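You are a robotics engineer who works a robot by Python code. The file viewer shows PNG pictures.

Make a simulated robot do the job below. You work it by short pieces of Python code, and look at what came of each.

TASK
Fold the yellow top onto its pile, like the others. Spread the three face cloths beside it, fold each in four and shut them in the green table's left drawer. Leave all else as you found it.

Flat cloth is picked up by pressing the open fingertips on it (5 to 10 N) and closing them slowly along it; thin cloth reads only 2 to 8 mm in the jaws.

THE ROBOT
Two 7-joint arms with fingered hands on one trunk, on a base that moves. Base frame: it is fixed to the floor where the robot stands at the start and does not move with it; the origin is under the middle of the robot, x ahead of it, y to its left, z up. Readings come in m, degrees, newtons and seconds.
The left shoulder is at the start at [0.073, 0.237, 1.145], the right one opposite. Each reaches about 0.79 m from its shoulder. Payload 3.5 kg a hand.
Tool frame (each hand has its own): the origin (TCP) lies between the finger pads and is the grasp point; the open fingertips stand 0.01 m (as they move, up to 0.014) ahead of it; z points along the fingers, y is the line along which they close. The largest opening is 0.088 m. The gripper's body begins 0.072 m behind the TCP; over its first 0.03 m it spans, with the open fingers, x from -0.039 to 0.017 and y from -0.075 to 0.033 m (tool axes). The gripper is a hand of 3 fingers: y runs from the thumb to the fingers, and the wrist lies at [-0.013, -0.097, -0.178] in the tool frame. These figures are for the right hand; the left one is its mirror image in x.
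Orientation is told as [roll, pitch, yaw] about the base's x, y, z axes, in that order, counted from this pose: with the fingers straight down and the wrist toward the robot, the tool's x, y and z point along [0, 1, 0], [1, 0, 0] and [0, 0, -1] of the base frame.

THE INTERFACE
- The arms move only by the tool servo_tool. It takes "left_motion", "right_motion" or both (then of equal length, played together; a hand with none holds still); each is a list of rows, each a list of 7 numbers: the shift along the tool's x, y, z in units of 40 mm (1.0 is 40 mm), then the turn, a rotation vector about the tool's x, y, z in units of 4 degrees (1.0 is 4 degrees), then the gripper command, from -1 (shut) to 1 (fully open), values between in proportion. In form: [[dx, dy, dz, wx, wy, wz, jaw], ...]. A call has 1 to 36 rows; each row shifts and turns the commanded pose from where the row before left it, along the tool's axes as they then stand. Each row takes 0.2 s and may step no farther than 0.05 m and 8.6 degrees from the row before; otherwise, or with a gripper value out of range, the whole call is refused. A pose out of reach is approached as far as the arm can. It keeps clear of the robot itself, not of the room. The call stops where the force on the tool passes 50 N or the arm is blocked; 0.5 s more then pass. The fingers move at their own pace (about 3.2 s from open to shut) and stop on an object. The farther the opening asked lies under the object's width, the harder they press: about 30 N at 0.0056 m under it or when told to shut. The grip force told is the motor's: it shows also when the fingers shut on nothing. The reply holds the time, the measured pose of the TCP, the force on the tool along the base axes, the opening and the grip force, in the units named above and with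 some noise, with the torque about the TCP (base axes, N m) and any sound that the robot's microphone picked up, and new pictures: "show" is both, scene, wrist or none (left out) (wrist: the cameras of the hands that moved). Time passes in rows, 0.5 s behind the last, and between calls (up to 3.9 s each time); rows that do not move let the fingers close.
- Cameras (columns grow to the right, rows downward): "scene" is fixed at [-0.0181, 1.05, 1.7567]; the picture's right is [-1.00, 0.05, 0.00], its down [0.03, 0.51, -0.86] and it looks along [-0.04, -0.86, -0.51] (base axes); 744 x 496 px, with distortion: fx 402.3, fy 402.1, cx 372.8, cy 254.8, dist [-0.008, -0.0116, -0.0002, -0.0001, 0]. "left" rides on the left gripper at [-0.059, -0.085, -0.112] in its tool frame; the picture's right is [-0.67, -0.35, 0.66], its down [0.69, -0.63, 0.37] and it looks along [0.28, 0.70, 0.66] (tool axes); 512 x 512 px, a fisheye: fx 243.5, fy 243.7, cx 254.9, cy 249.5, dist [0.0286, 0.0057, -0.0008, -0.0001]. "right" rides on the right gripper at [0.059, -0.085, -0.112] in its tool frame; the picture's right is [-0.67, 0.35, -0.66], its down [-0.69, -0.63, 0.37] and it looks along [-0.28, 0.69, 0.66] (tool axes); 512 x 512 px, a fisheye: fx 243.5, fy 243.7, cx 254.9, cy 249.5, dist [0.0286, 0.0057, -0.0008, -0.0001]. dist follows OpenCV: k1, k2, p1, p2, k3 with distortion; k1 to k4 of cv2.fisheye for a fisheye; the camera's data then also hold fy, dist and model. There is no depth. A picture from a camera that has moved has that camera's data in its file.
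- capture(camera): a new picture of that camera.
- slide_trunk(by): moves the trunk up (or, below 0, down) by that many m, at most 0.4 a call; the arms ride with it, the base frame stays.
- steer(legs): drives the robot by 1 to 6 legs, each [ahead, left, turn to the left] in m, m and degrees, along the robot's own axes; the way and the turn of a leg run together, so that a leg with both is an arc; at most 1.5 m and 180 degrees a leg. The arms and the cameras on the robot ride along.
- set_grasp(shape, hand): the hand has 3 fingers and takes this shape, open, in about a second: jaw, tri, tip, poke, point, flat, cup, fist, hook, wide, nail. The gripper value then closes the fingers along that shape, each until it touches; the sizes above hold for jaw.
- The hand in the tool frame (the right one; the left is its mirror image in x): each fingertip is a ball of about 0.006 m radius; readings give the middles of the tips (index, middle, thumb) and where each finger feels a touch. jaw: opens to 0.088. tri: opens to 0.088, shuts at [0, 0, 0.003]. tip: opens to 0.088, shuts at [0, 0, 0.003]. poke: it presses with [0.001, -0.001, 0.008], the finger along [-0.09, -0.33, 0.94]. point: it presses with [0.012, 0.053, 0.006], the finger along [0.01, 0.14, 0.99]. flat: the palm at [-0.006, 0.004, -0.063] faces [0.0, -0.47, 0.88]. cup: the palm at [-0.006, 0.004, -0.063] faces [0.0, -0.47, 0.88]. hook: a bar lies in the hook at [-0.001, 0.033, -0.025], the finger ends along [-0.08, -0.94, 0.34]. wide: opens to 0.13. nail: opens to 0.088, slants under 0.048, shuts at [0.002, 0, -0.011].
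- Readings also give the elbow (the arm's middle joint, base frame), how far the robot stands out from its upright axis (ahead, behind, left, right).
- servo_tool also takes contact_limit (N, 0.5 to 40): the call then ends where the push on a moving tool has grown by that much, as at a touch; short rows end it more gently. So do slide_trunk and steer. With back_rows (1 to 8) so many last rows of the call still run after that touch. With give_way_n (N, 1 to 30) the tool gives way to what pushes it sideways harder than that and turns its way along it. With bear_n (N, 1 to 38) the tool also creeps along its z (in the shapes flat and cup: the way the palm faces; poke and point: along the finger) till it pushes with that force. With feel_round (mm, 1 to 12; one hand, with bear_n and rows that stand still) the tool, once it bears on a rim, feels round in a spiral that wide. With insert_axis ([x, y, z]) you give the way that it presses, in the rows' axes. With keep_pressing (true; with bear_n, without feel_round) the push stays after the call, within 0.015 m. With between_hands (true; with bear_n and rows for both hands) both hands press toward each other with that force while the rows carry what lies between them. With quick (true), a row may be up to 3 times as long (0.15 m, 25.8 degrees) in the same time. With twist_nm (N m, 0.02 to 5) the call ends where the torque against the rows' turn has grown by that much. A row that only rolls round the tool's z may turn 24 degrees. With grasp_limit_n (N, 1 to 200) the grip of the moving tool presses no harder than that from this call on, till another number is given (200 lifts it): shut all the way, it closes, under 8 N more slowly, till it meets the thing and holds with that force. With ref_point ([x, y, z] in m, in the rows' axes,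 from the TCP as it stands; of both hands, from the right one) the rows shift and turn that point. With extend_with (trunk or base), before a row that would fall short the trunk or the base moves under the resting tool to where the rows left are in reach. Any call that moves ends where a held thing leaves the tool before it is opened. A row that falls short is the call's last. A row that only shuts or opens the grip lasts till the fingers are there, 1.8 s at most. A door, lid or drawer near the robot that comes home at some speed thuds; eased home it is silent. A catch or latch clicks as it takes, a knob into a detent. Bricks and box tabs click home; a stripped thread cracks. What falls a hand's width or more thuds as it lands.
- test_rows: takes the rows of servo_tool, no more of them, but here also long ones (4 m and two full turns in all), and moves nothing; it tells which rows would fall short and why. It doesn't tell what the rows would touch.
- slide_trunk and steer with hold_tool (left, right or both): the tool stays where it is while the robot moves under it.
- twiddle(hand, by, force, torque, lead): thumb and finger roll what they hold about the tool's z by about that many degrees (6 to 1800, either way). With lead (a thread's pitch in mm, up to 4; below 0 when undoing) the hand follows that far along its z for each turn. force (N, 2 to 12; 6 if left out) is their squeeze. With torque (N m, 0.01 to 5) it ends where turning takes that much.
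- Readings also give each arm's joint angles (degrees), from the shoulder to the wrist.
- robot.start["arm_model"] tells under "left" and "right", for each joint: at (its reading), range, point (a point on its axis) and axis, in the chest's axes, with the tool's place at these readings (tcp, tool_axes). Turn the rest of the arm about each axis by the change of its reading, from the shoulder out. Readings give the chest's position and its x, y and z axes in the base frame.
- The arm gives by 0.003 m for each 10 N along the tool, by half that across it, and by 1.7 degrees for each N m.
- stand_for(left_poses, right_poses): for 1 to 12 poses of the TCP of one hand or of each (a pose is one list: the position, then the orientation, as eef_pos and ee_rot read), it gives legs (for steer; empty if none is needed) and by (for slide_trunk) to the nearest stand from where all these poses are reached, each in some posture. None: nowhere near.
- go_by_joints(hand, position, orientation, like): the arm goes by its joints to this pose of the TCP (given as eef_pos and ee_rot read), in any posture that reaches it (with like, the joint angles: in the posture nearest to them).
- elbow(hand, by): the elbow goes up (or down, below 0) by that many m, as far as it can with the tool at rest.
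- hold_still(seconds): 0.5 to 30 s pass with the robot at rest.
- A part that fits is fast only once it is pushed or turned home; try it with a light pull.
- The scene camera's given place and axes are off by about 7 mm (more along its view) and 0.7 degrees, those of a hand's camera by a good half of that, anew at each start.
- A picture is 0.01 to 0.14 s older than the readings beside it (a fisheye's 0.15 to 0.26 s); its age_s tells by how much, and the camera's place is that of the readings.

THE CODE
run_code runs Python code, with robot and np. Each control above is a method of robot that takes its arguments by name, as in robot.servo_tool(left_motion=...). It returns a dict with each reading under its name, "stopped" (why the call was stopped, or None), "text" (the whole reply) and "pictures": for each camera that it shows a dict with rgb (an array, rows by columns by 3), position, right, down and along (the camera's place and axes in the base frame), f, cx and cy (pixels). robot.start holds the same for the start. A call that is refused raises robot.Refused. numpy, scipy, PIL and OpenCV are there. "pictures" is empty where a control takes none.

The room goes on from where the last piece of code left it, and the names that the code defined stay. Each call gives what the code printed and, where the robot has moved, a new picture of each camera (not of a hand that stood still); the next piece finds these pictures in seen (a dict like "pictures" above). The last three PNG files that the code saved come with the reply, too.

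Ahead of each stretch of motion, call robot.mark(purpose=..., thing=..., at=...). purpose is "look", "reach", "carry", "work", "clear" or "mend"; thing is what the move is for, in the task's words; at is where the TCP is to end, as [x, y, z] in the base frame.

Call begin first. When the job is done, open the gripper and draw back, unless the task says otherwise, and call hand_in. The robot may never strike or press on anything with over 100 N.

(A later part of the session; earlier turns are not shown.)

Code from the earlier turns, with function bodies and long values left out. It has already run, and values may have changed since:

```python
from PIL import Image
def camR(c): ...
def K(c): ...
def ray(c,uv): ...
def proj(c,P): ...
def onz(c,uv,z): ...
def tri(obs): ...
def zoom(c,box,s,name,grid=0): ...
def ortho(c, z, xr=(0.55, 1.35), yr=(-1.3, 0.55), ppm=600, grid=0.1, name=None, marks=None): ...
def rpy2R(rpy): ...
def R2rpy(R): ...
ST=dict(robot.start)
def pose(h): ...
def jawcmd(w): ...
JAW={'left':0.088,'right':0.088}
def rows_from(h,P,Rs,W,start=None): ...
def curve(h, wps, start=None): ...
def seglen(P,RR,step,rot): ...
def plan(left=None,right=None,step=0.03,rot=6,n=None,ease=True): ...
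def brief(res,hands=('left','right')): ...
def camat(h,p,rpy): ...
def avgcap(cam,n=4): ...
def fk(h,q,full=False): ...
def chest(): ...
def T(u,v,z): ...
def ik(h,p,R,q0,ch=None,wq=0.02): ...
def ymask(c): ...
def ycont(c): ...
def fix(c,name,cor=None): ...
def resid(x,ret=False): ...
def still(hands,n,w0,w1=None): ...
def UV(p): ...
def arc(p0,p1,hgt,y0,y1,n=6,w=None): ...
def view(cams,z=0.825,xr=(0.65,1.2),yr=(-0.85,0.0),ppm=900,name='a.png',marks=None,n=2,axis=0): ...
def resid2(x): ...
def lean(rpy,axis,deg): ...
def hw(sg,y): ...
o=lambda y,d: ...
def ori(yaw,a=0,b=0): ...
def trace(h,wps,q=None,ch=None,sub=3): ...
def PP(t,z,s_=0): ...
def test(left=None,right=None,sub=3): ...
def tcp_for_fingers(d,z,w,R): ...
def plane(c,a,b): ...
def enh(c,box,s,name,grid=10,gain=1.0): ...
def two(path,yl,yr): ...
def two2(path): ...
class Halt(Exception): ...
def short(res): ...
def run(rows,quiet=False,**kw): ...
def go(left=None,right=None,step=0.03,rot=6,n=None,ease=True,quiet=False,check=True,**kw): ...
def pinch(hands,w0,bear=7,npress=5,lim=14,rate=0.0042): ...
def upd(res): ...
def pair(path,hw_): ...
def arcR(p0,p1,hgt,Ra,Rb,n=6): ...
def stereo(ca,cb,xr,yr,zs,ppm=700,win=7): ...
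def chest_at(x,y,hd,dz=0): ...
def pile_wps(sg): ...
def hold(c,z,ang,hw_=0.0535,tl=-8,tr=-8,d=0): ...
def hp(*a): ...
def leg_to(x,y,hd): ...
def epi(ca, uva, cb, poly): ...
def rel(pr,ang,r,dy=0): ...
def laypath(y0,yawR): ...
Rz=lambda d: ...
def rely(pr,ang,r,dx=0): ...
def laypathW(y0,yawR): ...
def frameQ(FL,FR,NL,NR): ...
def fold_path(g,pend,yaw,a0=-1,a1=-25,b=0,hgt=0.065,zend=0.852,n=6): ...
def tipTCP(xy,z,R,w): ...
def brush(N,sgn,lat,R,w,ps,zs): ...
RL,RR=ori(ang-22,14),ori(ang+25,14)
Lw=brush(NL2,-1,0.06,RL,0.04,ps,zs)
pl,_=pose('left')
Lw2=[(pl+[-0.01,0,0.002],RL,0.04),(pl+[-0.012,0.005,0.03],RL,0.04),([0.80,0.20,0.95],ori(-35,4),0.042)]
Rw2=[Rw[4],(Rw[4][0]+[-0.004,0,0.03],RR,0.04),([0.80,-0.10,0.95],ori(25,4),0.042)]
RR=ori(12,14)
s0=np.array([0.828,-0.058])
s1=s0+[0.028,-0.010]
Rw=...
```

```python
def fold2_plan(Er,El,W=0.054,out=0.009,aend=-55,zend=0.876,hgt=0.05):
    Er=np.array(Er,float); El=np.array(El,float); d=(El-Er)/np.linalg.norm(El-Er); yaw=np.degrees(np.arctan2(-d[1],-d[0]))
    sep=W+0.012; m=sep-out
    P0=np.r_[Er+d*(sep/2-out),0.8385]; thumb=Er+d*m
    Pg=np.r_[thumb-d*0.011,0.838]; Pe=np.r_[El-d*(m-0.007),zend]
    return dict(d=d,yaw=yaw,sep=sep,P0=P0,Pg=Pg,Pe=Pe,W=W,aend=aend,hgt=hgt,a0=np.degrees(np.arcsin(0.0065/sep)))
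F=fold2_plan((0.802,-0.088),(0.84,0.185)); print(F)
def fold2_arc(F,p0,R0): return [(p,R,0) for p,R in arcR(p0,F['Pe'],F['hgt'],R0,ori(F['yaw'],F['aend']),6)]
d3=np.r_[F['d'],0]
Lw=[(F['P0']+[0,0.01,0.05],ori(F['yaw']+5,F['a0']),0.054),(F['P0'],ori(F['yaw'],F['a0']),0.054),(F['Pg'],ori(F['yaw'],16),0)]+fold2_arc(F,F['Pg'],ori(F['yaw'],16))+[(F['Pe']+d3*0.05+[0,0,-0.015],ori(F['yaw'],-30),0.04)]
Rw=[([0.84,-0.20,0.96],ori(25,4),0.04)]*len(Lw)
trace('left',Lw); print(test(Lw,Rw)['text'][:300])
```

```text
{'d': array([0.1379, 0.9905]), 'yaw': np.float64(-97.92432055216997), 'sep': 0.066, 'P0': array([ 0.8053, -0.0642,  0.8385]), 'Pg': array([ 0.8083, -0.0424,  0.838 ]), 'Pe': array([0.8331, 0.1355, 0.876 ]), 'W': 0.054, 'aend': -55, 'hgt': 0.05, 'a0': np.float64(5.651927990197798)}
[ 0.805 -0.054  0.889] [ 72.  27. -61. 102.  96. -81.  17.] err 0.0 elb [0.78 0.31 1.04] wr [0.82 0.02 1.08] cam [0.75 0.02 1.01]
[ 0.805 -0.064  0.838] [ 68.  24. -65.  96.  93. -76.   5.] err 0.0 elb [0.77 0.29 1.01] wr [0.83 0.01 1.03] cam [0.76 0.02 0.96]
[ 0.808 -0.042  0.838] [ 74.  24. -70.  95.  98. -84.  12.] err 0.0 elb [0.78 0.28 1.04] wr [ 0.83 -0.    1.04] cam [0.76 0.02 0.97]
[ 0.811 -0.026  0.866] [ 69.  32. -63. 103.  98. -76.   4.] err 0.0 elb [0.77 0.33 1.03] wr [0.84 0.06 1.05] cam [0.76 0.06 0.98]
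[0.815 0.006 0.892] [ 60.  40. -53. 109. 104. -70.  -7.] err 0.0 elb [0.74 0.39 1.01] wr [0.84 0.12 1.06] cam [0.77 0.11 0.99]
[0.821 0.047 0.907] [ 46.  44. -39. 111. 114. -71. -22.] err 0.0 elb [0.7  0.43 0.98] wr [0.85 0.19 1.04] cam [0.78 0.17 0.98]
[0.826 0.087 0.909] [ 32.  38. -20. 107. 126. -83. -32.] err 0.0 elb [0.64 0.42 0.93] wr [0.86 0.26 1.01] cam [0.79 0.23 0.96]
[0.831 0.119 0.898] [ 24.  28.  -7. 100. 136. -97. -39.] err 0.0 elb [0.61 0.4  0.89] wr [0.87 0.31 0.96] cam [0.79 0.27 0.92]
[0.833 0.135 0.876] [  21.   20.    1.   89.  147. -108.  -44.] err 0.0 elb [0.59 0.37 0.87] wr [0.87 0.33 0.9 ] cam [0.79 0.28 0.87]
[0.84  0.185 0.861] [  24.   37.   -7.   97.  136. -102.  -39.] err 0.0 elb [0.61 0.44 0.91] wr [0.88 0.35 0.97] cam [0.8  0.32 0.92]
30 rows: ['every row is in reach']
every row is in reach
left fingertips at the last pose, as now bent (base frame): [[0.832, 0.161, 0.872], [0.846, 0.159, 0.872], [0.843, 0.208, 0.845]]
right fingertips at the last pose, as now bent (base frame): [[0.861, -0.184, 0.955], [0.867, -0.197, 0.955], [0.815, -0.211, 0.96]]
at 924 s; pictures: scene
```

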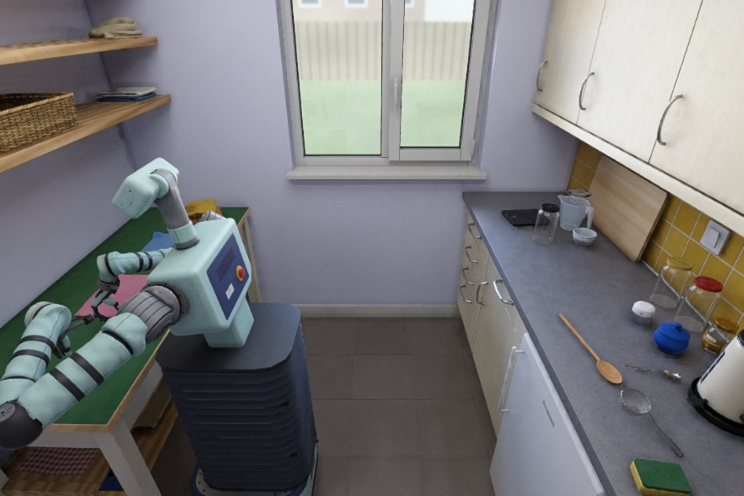

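```python
F=fold2_plan((0.802,-0.088),(0.84,0.185),aend=-50,zend=0.879)
robot.mark(purpose='reach',thing='white face cloth',at=F['P0'].round(3).tolist())
Lw=[([0.81,0.07,0.935],ori(-68,5),0.05),(F['P0']+[0,0.008,0.045],ori(F['yaw']+3,F['a0']),0.054),(F['P0']+[0,0,0.001],ori(F['yaw'],F['a0']),0.054)]
Rw=[([0.85,-0.17,0.93],ori(22,8),0.04),([0.86,-0.24,0.96],ori(35,2),0.04),([0.86,-0.26,0.965],ori(38,0),0.04)]
res=go(Lw,Rw,step=0.025,rot=6)
a=enh(fix(avgcap('left',1),'left'),(160,190,380,400),4,None,grid=20,gain=0.85); b=enh(fix(avgcap('right',1),'right'),(0,60,220,270),4,None,grid=20,gain=0.85)
Image.fromarray(np.concatenate([a,b],1)).save('a.png')
```

```text
L [0.8063, -0.0642, 0.8397] [-0.2, 5.9, -97.7] F [-1.6, 0.7, 0.9] w 0.0527 g 0.0 elb [0.751, 0.286, 0.981] q [61.5, 19.9, -55.9, 96.4, 91.4, -87.1, 6.7]
R [0.8594, -0.2598, 0.9655] [-0.1, 0.3, 37.8] F [0.4, 0.0, 0.4] w 0.0405 g 0.0 elb [0.579, -0.432, 0.979] q [31.0, 51.1, 2.3, 118.9, 105.5, -111.6, 32.6]
   left joints allow a turn about the tool's z of : [130.0, -110.0]
   right joints allow a turn about the tool's z of : [90.0, -80.0]
at 929 s; pictures: scene, right, left, a.png
```

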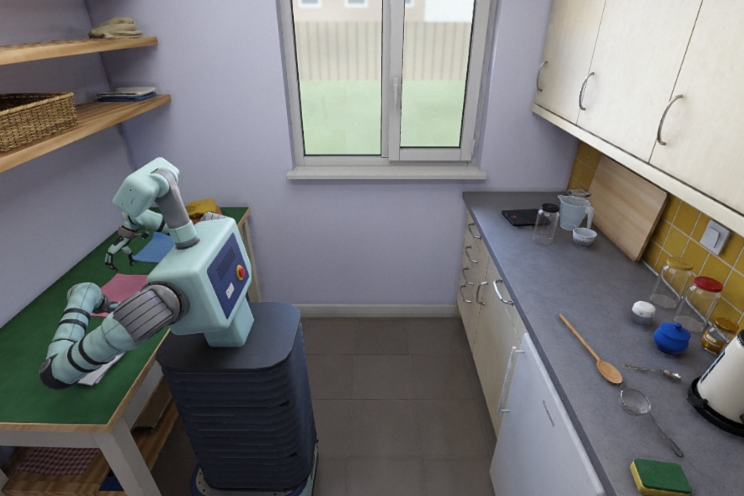

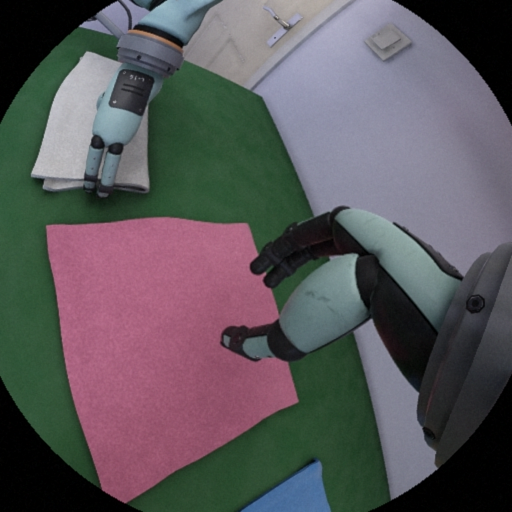

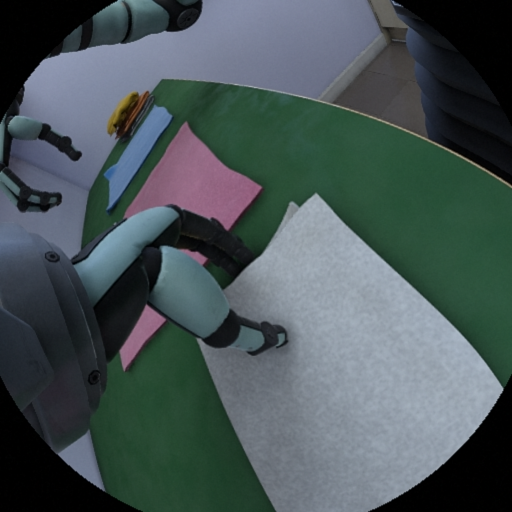

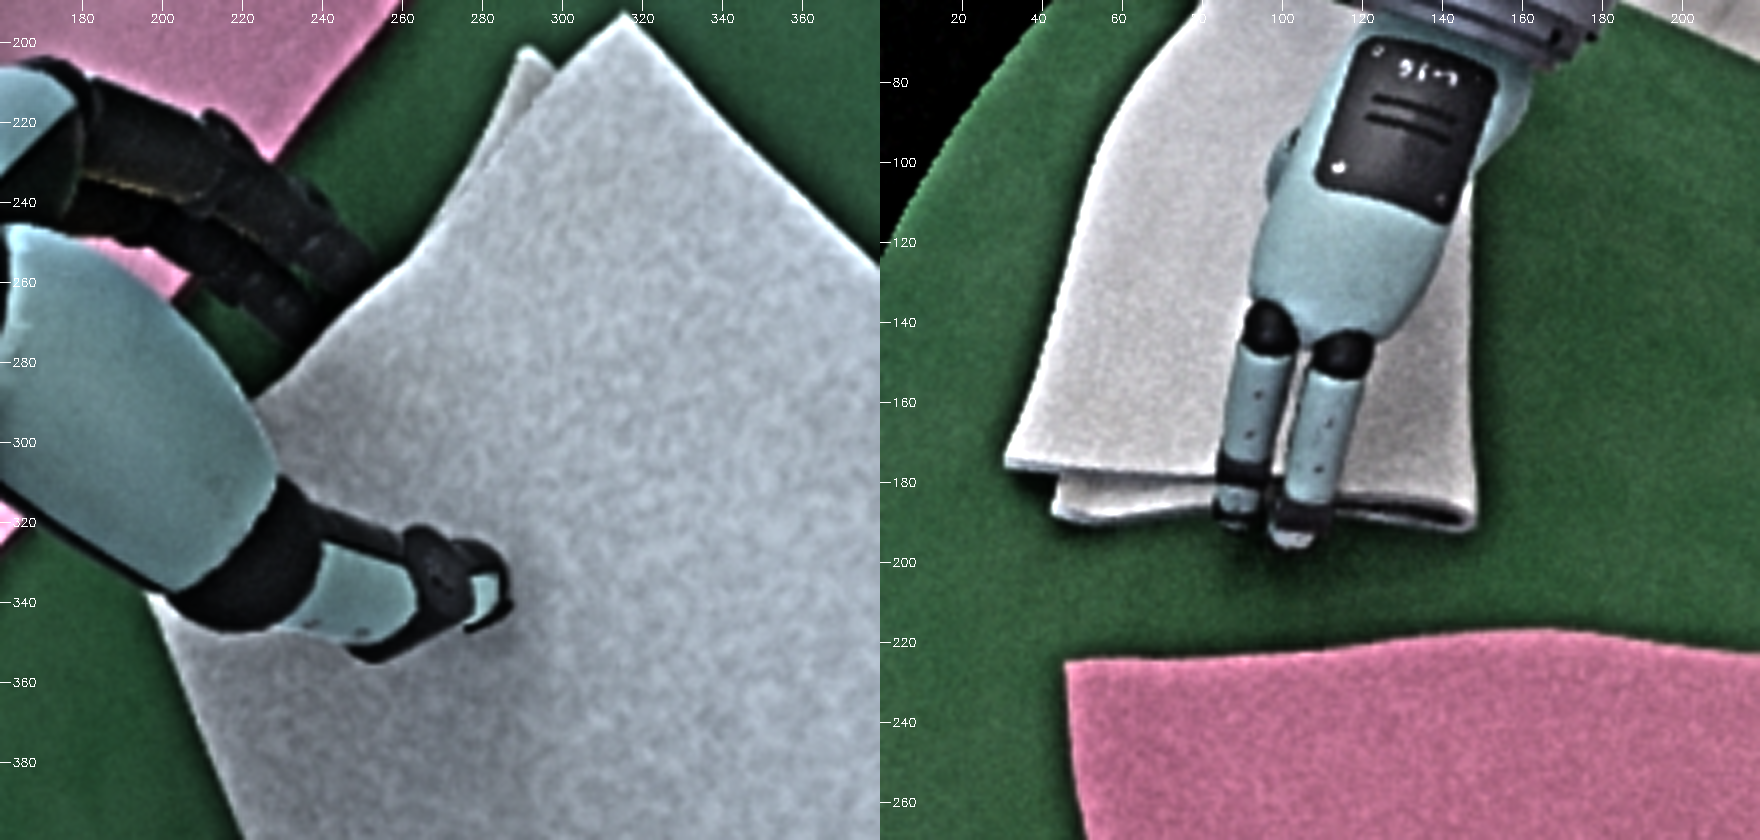

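```python
def plow(h,W,yaw,dh=0.0065,bear=5,lim=8,sgn=1,b=0,wend=0.010,keep=1.0):
    # sgn=1: fingers outside (lower), thumb on the stack; sgn=-1: thumb outside
    p,R=pose(h)
    r=run({h:[[0,0,0,0,0,0,jawcmd(W)]]*5},bear_n=bear+1,grasp_limit_n=lim,quiet=True); print('pressed',r[h+'_eef_pos'],r[h+'_ft_force'])
    p,R=pose(h); yv=np.array([np.cos(np.radians(yaw)),np.sin(np.radians(yaw)),0])
    ws=np.r_[np.arange(W-0.004,0,-0.004),0,0,0]; P=[];Rs=[]
    for w in ws:
        wl=min(W,max(w+0.005,wend+0.004)); P.append(p-sgn*keep*yv*(W-wl)/2); Rs.append(ori(yaw,sgn*min(16,np.degrees(np.arcsin(dh/(wl+0.012)))),b))
    r=run({h:rows_from(h,P,Rs,ws)},bear_n=bear); JAW[h]=0.0
    print(r[h+'_fingertips']); return r
res=plow('left',0.054,F['yaw'])
a=enh(fix(avgcap('left',1),'left'),(160,190,380,400),4,None,grid=20,gain=0.85); b=enh(fix(avgcap('right',1),'right'),(0,60,220,270),4,None,grid=20,gain=0.85)
Image.fromarray(np.concatenate([a,b],1)).save('a.png')
```

```text
pressed [0.8062, -0.064, 0.8354] [-0.8, 0.3, 4.8]
L [0.8092, -0.0445, 0.8343] [0.1, 14.0, -98.1] F [-1.1, -0.9, 4.6] w 0.015 g 8.2 elb [0.761, 0.284, 0.998] q [65.4, 20.9, -59.8, 95.9, 93.9, -92.8, 11.5]
   left_mean force : [-1.45, -0.85, 4.5]
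   right_mean force : [0.54, -0.04, 0.41]
   left joints allow a turn about the tool's z of : [100.0, -100.0]
[[-0.0055, 0.0123, 0.0032], [0.0094, 0.0131, 0.0027], [-0.0001, -0.0082, 0.0018]]
at 933 s; pictures: scene, left, a.png
```

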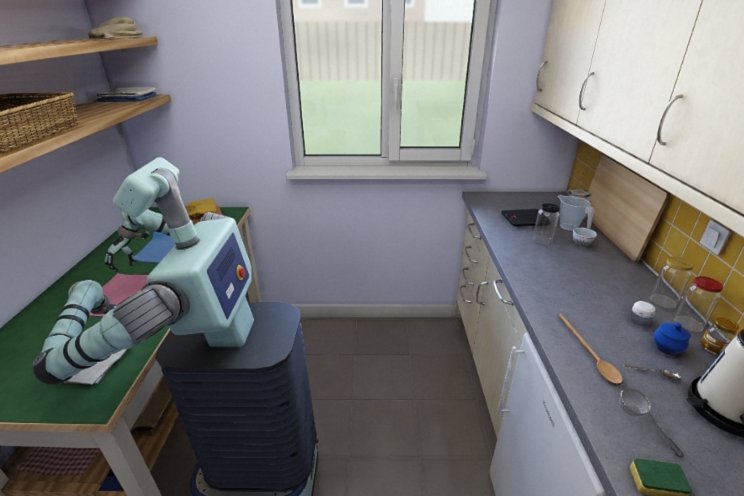

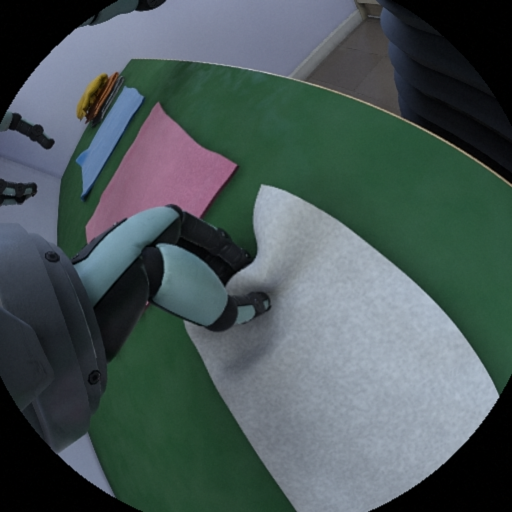

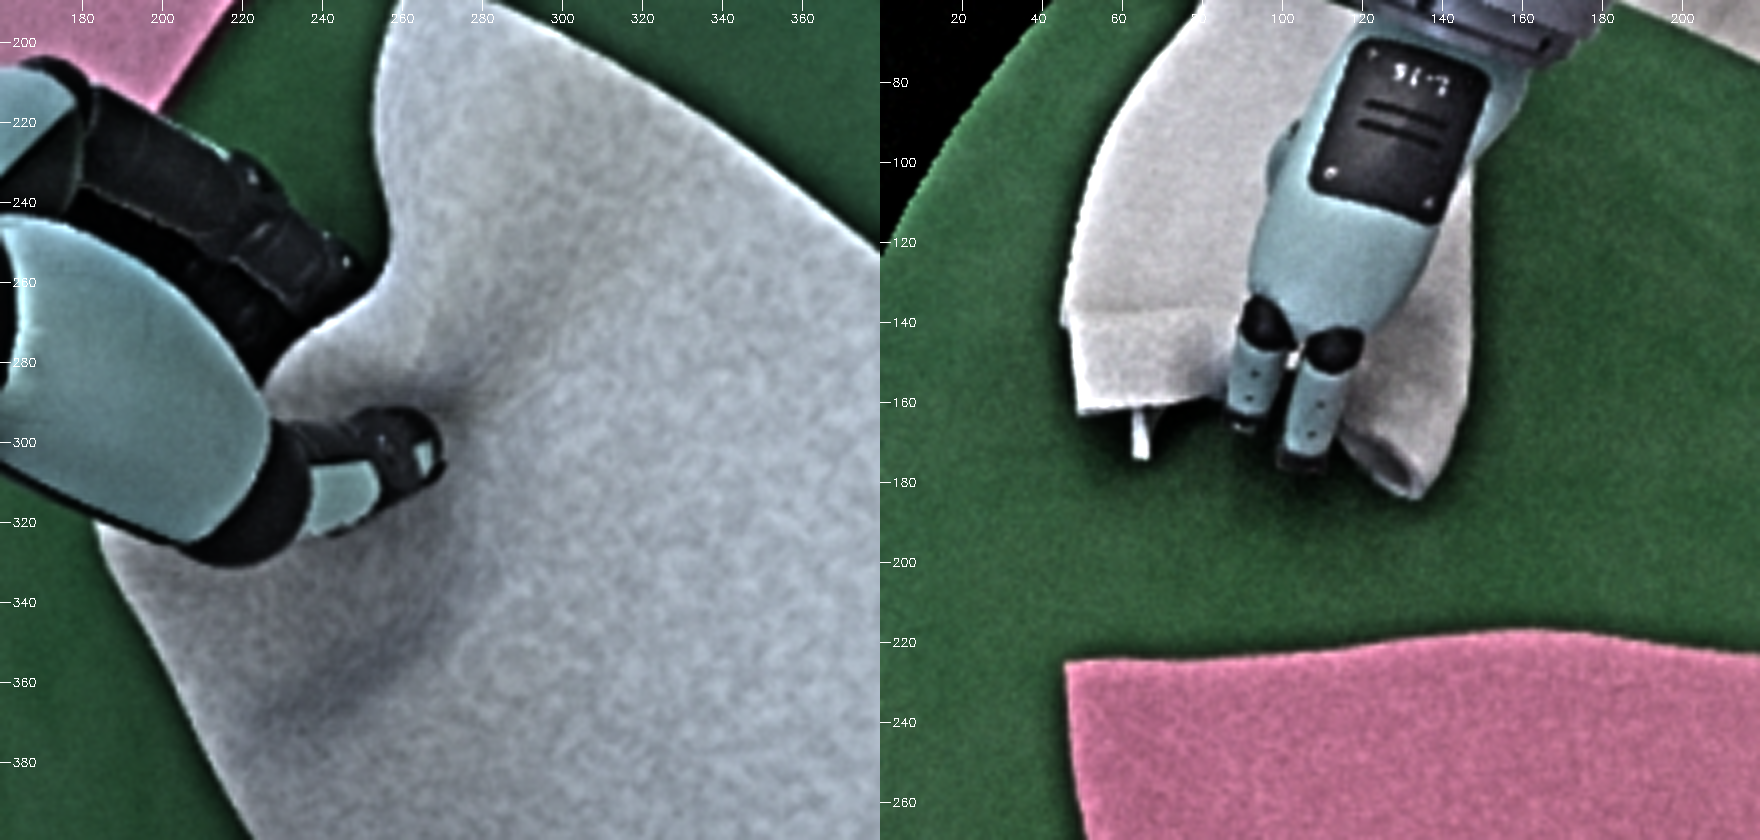

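```python
p,R=pose('left'); AW=fold2_arc(F,p+[0,0,0.002],R)
robot.mark(purpose='work',thing='white face cloth',at=F['Pe'].round(3).tolist())
res=go(left=AW[:4],step=0.014,rot=5); print(res['left_fingertips'])
b=enh(fix(avgcap('right',1),'right'),(20,20,220,200),5,'a.png',grid=20,gain=0.85)
```

```text
L [0.8265, 0.0875, 0.9098] [0.2, -28.5, -97.7] F [-1.4, 1.1, 1.6] w 0.0105 g 8.1 elb [0.653, 0.441, 0.946] q [34.4, 42.5, -24.6, 109.4, 124.7, -77.5, -31.9]
   left joints allow a turn about the tool's z of : [220.0, -130.0]
[[-0.006, 0.0106, 0.0032], [0.0091, 0.0094, 0.0032], [-0.0001, -0.0082, 0.0018]]
at 937 s; pictures: scene, left, a.png
```

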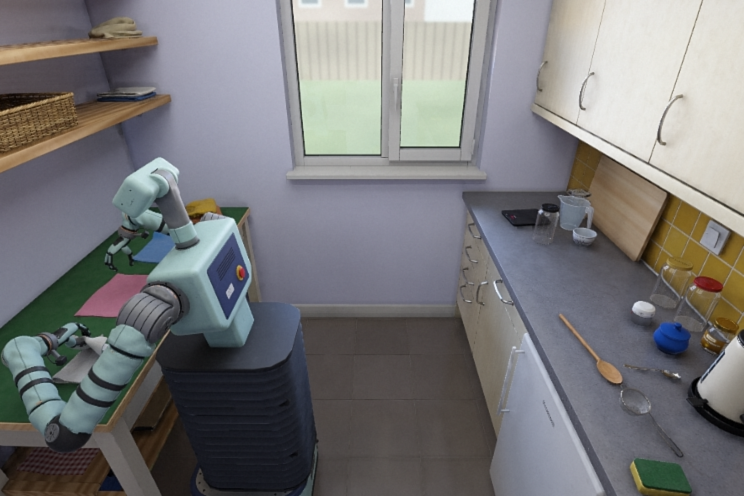

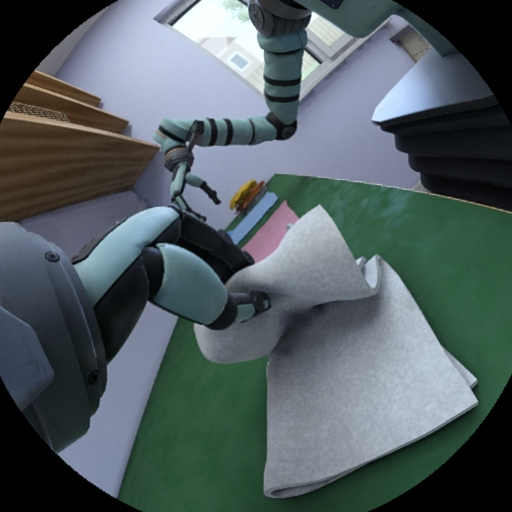

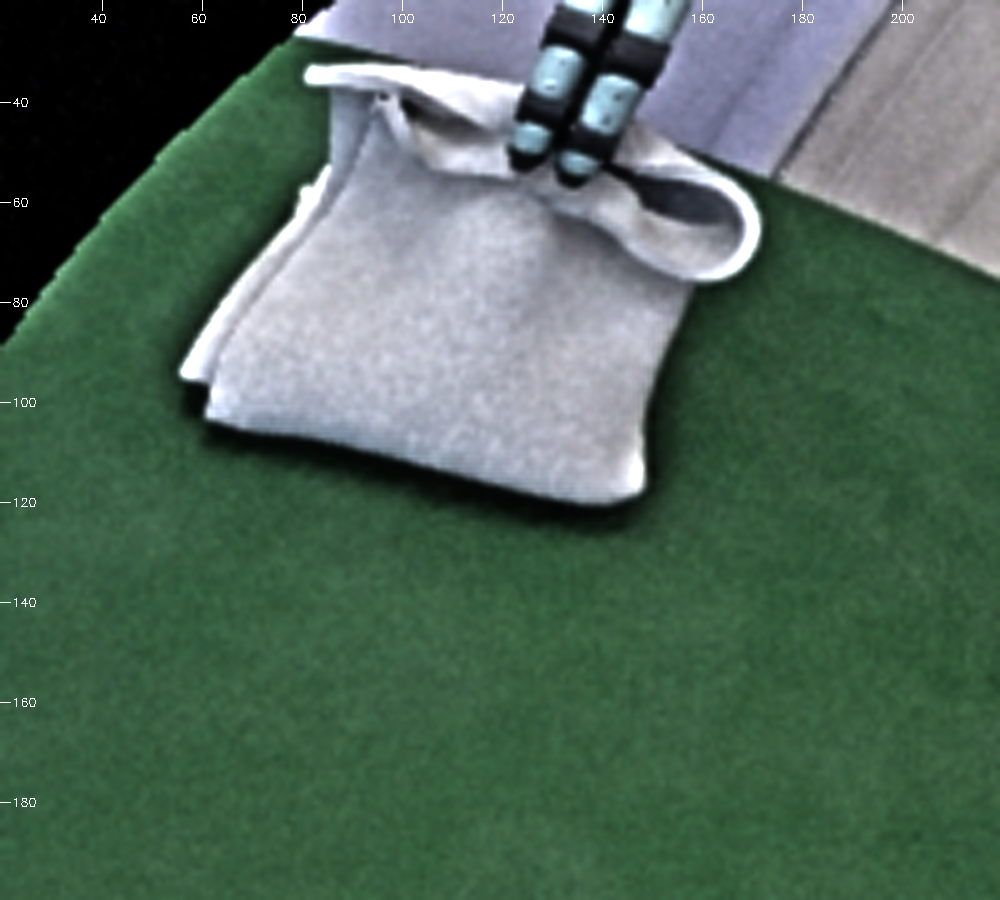

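```python
cl23=fix(avgcap('left',2),'left'); cr23=fix(avgcap('right',2),'right')
print(onz(cl23,[(267,494)],0.832),onz(cl23,[(477,404)],0.829),onz(cl23,[(478,381)],0.825),onz(cl23,[(380,455)],0.829))
print('crease2',onz(cr23,[(62,104),(140,120)],0.826))
print(tri([(cl23,(320,205)),(cr23,(81,35))]))
```

```text
[[0.9112 0.1733 0.832 ]] [[0.7758 0.196  0.829 ]] [[0.7675 0.1864 0.825 ]] [[0.8297 0.1839 0.829 ]]
crease2 [[0.7543 0.0484 0.826 ]
 [0.8749 0.037  0.826 ]]
(array([0.7562, 0.0846, 0.9152]), array([0.0001, 0.0001]))
at 937 s; pictures: none, as the robot has not moved
```

```python
res=go(left=AW[4:],step=0.012,rot=5); print(res['left_fingertips'])
cr24=fix(avgcap('right',2),'right'); enh(cr24,(40,20,200,140),6,'a.png',grid=20,gain=0.85);
```

```text
L [0.8329, 0.1351, 0.879] [-0.3, -49.9, -97.8] F [0.6, 1.8, 2.2] w 0.0092 g 7.8 elb [0.602, 0.432, 0.907] q [23.2, 36.6, -14.9, 93.6, 149.7, -88.3, -55.5]
   left joints allow a turn about the tool's z of : [40.0, -60.0]
[[-0.006, 0.0106, 0.0032], [0.0098, 0.0102, 0.0028], [0.0, -0.0069, 0.0011]]
at 939 s; pictures: scene, left, a.png
```

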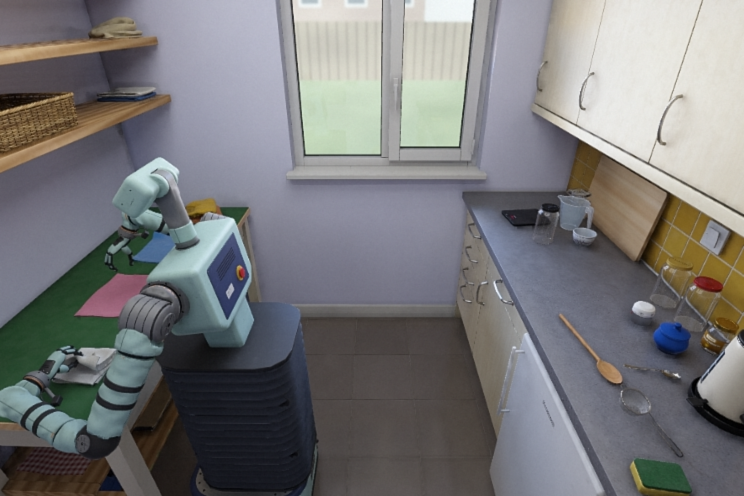

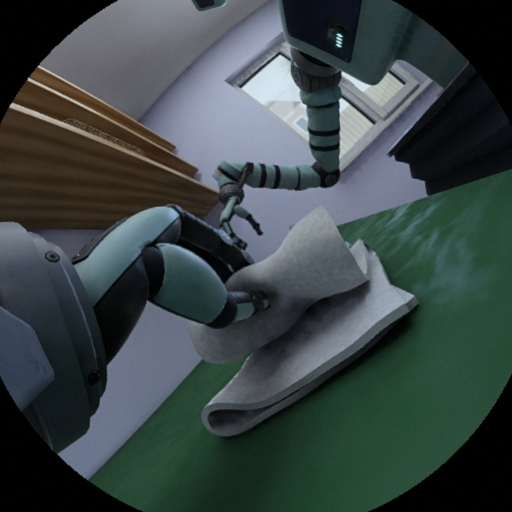

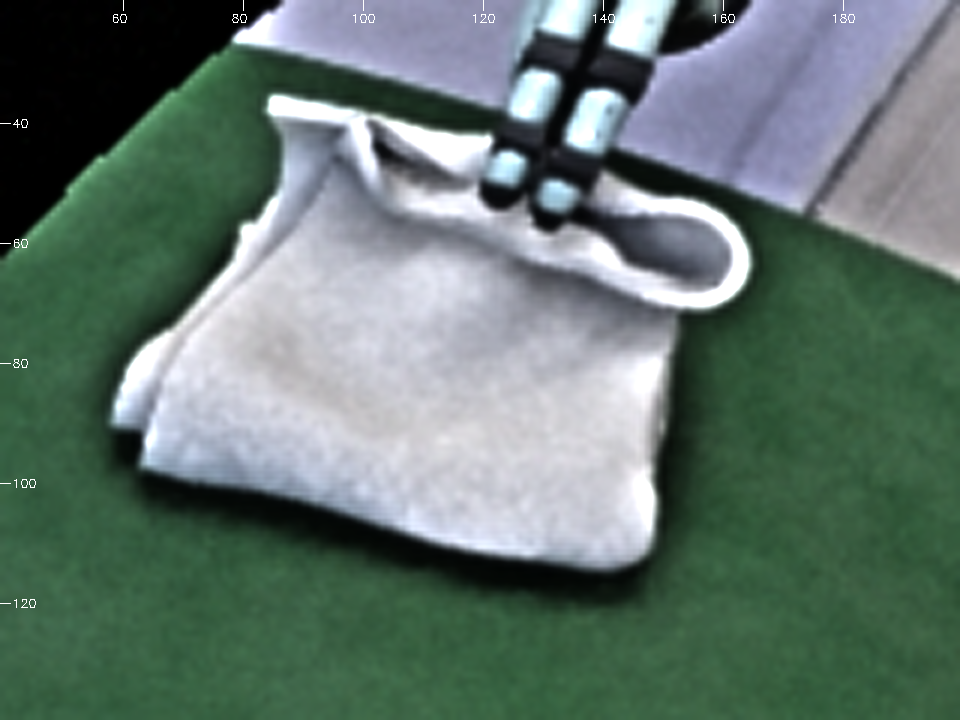

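```python
print('crease2',onz(cr24,[(63,98),(140,115)],0.826))
p,R=pose('left'); yw=F['yaw']; d3=np.r_[F['d'],0]
res=go(left=[(p+d3*0.006+[0,0,0.004],ori(yw,-45),0.026),(p+d3*0.016+[0,0,0.008],ori(yw,-28),0.046),(p+d3*0.02+[0,0,0.012],ori(yw,-10),0.054)],n=9)
cr24=fix(avgcap('right',2),'right'); enh(cr24,(40,20,200,140),6,'a.png',grid=20,gain=0.85);
```

```text
crease2 [[0.7541 0.062  0.826 ]
 [0.8758 0.0491 0.826 ]]
L [0.8361, 0.1552, 0.8908] [0.0, -10.1, -97.9] F [-1.0, 1.2, 2.1] w 0.0524 g 0.0 elb [0.662, 0.477, 0.994] q [38.9, 53.5, -28.6, 110.7, 123.0, -85.5, -24.7]
   left joints allow a turn about the tool's z of : [220.0, -130.0]
at 941 s; pictures: scene, left, a.png
```

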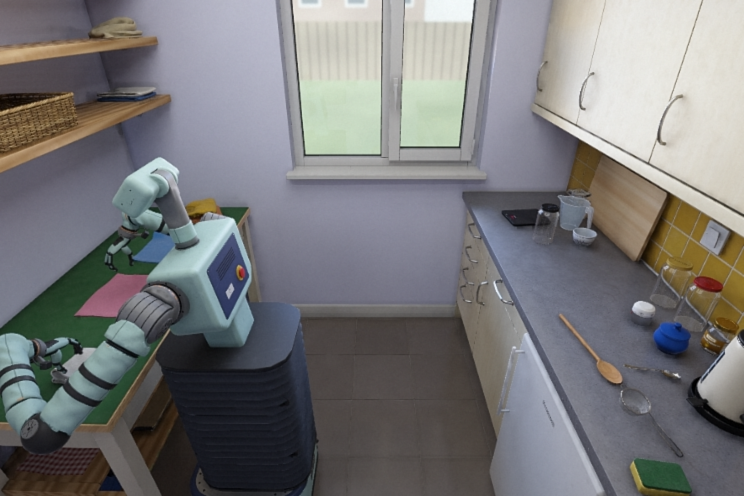

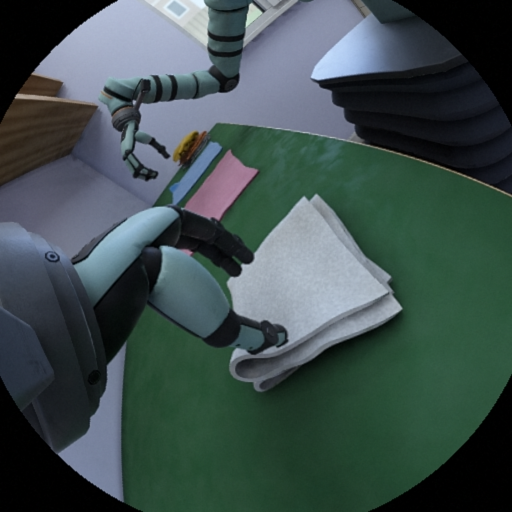

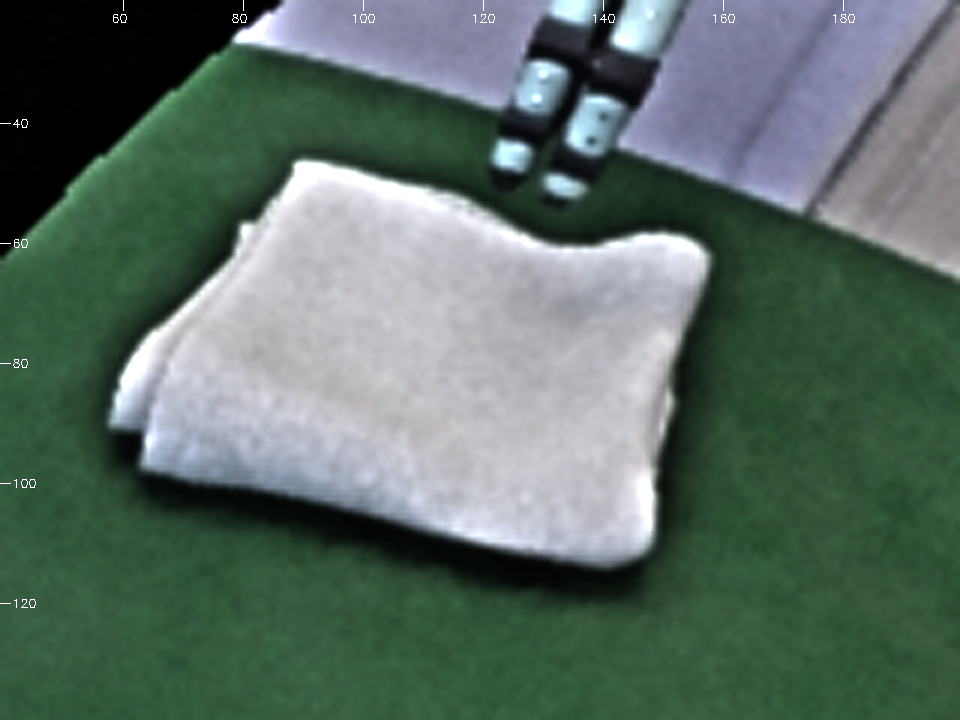

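```python
robot.mark(purpose='clear',thing='white face cloth',at=[0.90,0.20,0.97])
res=go(left=[([0.86,0.19,0.945],ori(-72,-5),0.05),([0.90,0.21,0.975],ori(-35,0),0.042)],right=[([0.88,-0.18,0.97],ori(34,0),0.042),([0.90,-0.11,0.975],ori(30,0),0.042)],step=0.03,rot=7)
cs=view(['left','right'],z=0.835,xr=(0.72,0.96),yr=(0.0,0.24),ppm=2500,axis=1)
cWL,cWR=cs['left'],cs['right']
```

```text
L [0.8998, 0.2104, 0.9756] [0.2, -0.3, -35.1] F [-1.3, 2.1, 1.9] w 0.0418 g 0.1 elb [0.672, 0.511, 1.087] q [51.2, 69.2, -31.7, 123.7, 92.0, -84.7, 53.2]
R [0.9005, -0.1092, 0.9754] [0.0, -0.2, 30.3] F [0.6, -1.2, 1.0] w 0.0411 g 0.0 elb [0.677, -0.356, 0.989] q [51.2, 38.3, -21.9, 117.7, 88.5, -115.2, 60.8]
   left joints allow a turn about the tool's z of : [100.0, -80.0]
   right joints allow a turn about the tool's z of : [70.0, -110.0]
at 944 s; pictures: scene, right, left, a.png
```

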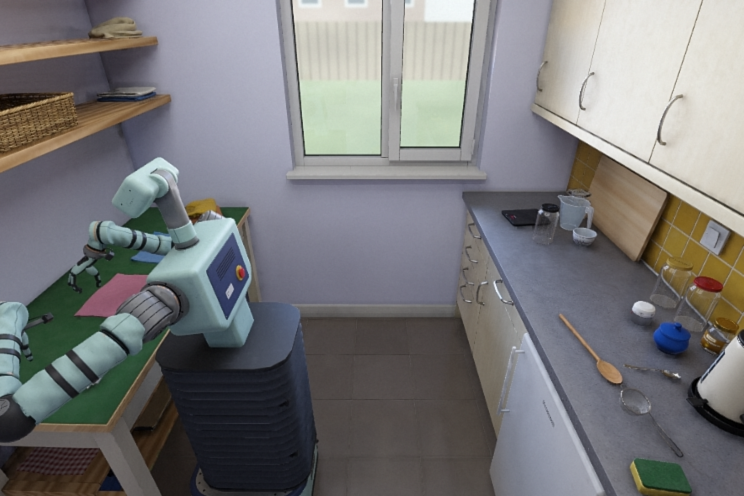

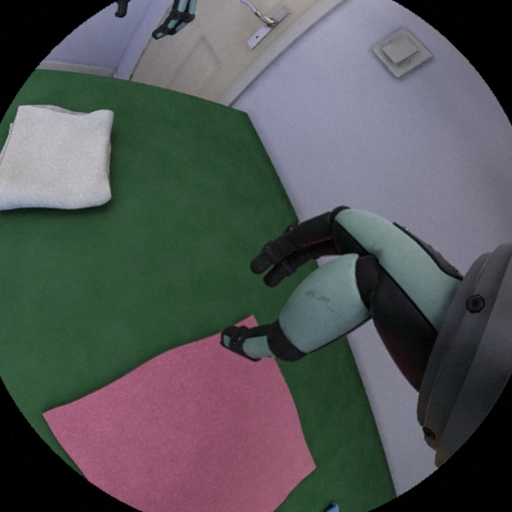

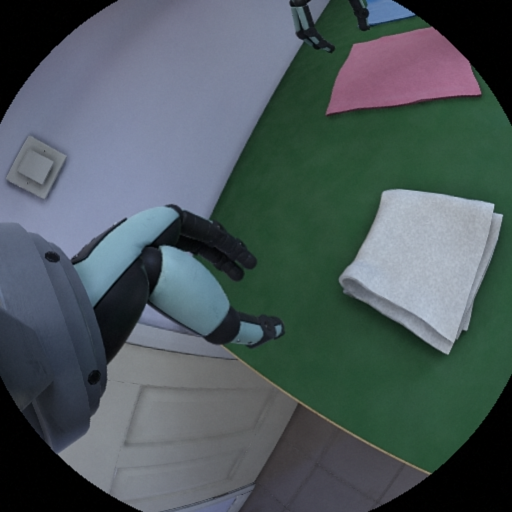

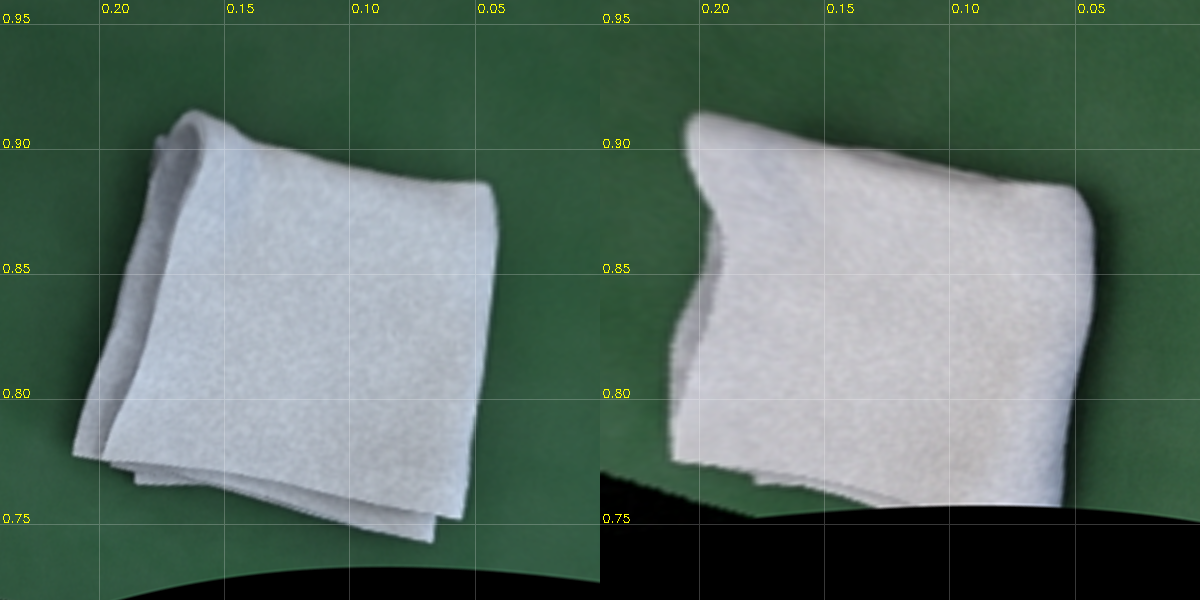

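```python
robot.mark(purpose='reach',thing='pink face cloth',at=[0.98,-0.17,0.837])
res=robot.steer(legs=[leg_to(0.325,-0.28,-3)]); upd(res); print(res['stopped'],ST['robot x, y, heading']); brief(res,['left','right'])
cs=view(['left','right'],z=0.826,xr=(0.70,1.06),yr=(-0.48,-0.10),ppm=1800,axis=1)
```

```text
None [0.3188, -0.2762, -3.3]
L [0.8101, -0.1065, 0.9759] [0.2, -0.3, -35.1] F [-3.0, 1.3, -0.3] w 0.0418 g 0.1 elb [0.582, 0.195, 1.087] q [51.2, 69.2, -31.7, 123.8, 92.0, -84.6, 53.1]
R [0.8115, -0.4257, 0.9752] [0.2, -0.3, 30.0] F [1.2, -0.2, 0.6] w 0.0411 g 0.1 elb [0.589, -0.672, 0.989] q [51.3, 38.3, -22.0, 117.8, 88.4, -115.2, 61.4]
at 946 s; pictures: scene, right, left, a.png
```

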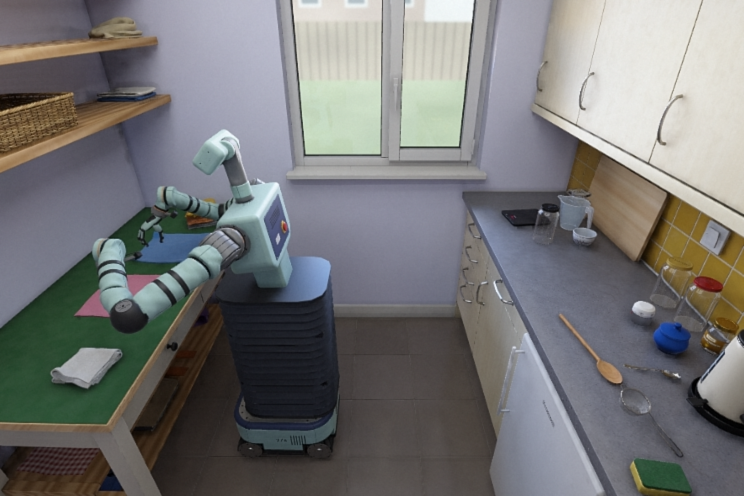

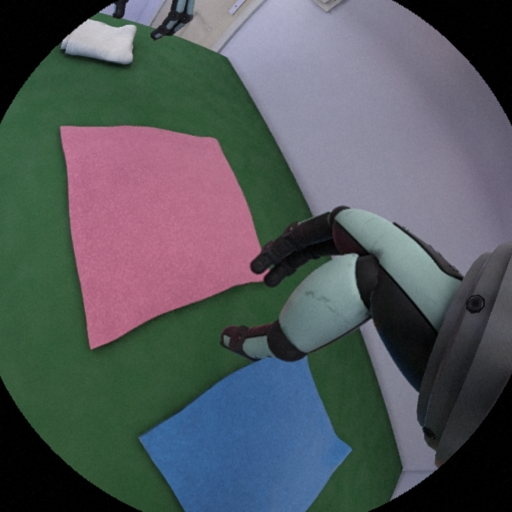

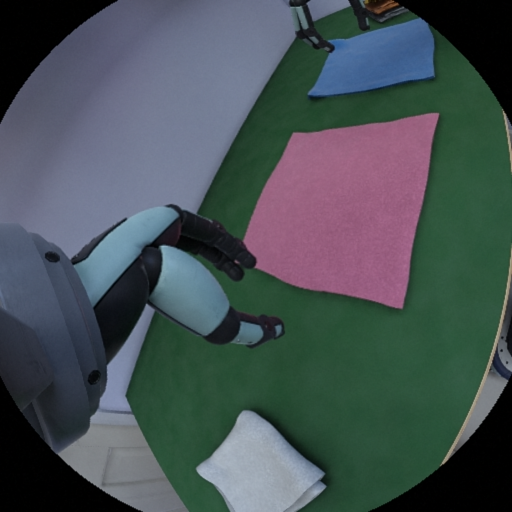

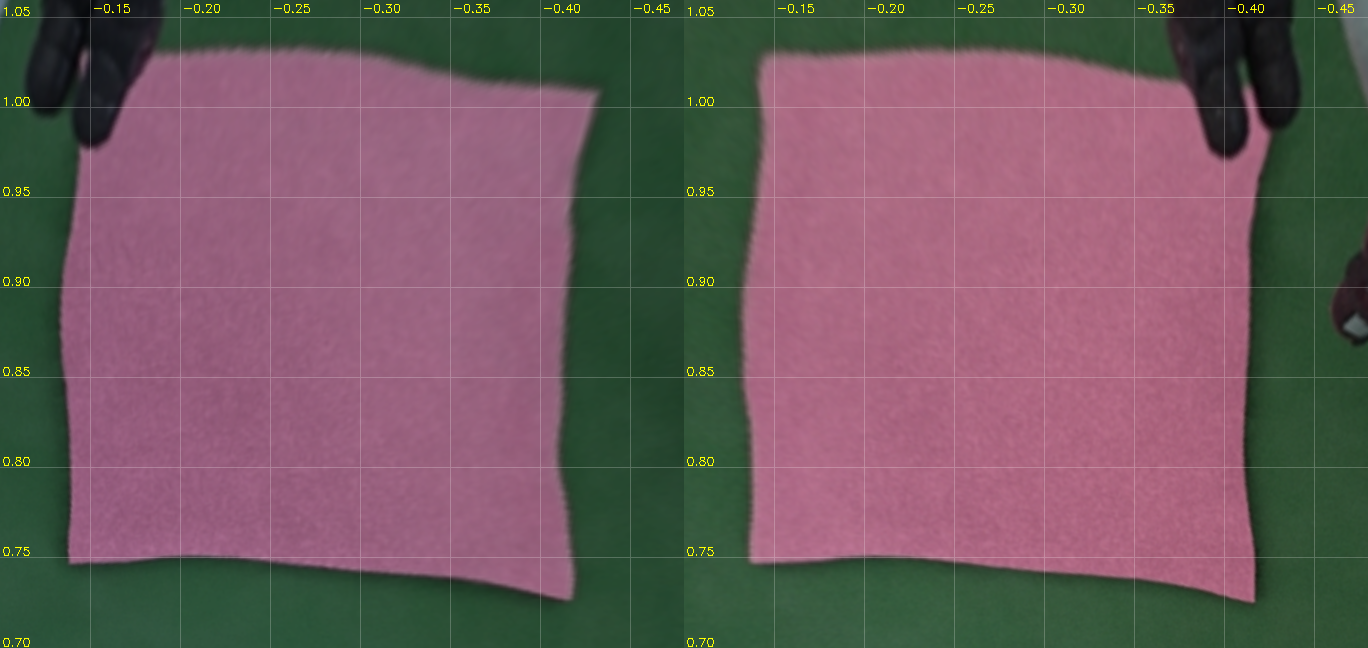

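```python
import inspect
print(pose('left'),pose('right'),JAW)
```

```text
(array([ 0.8101, -0.1065,  0.9759]), array([[ 0.575 ,  0.8181,  0.0063],
       [ 0.8182, -0.575 , -0.0002],
       [ 0.0035,  0.0052, -1.    ]])) (array([ 0.8115, -0.4257,  0.9752]), array([[-0.5   ,  0.866 ,  0.0028],
       [ 0.866 ,  0.5   ,  0.0056],
       [ 0.0035,  0.0052, -1.    ]])) {'left': 0.042, 'right': 0.042}
at 946 s; pictures: none, as the robot has not moved
```

```python
cs=view(['left','right','scene'],z=0.825,xr=(0.65,1.12),yr=(-0.9,0.28),ppm=900)
print(ST['robot x, y, heading'])
```

```text
[0.3188, -0.2762, -3.3]
at 946 s; pictures: a.png
```

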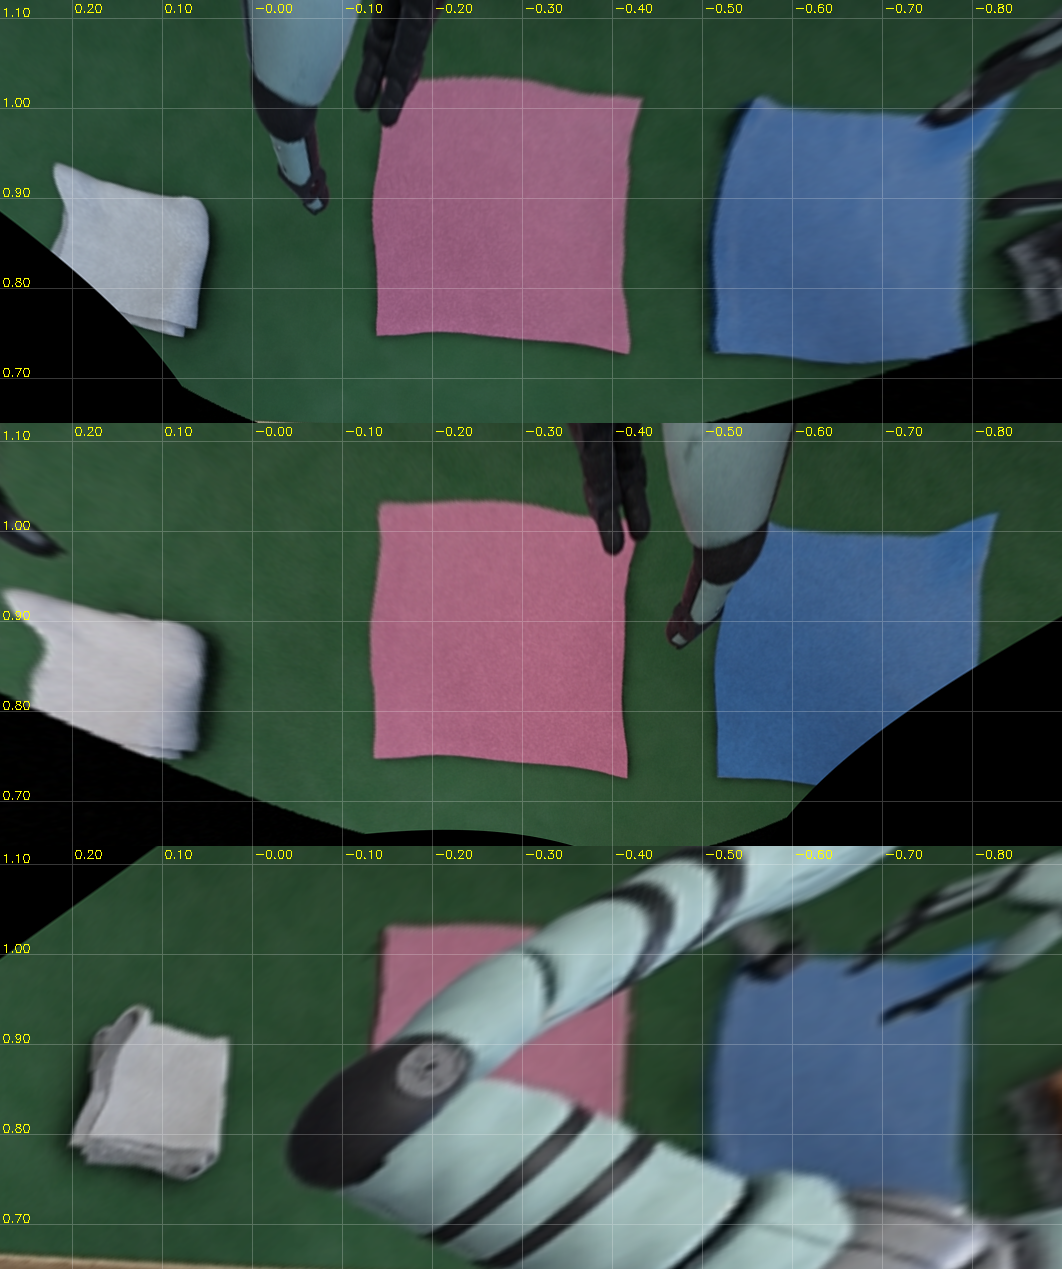

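```python
FL,FR,NL,NR,e_,n_,ang=frameQ((1.031,-0.143),(1.010,-0.431),(0.747,-0.137),(0.726,-0.417))
W0=0.042; half=0.027
gL=np.r_[FL-e_*(0.012+half)-n_*0.026,0.837]; gR=np.r_[FR-e_*(0.012+half)+n_*0.036,0.837]
print(ang,gL,gR)
RL=ori(ang+5,-1); RR=ori(ang-5,-1)
eL=NL+e_*(0.013+0.058)-n_*0.028; eR=NR+e_*(0.013+0.058)+n_*0.030
print(eL,eR)
appL=[(gL+[-0.03,0.005,0.06],ori(ang,-3),W0),(gL+[0,0,0.012],RL,W0),(gL,RL,W0)]
appR=[(gR+[-0.03,-0.005,0.06],ori(ang,-3),W0),(gR+[0,0,0.012],RR,W0),(gR,RR,W0)]
fL=fold_path(gL,eL,ang+3,-1,-50,0,hgt=0.055,zend=0.879); fR=fold_path(gR,eR,ang-3,-1,-50,0,hgt=0.055,zend=0.879)
t=test(left=appL+fL,right=appR+fR)
print({k:v for k,v in t.items() if k not in('text','pictures')})
```

```text
-2.0166238746230944 [ 0.9911 -0.1676  0.837 ] [ 0.9723 -0.3936  0.837 ]
[ 0.817  -0.1675] [ 0.798  -0.3895]
27 rows: ['every row is in reach']
{'stopped': None, 'every row is in reach': '', 'left fingertips at the last pose, as now bent (base frame)': [[0.837, -0.172, 0.898], [0.837, -0.158, 0.897], [0.802, -0.168, 0.856]], 'right fingertips at the last pose, as now bent (base frame)': [[0.817, -0.387, 0.897], [0.817, -0.401, 0.898], [0.782, -0.389, 0.857]], 'ok': True}
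at 946 s; pictures: scene
```

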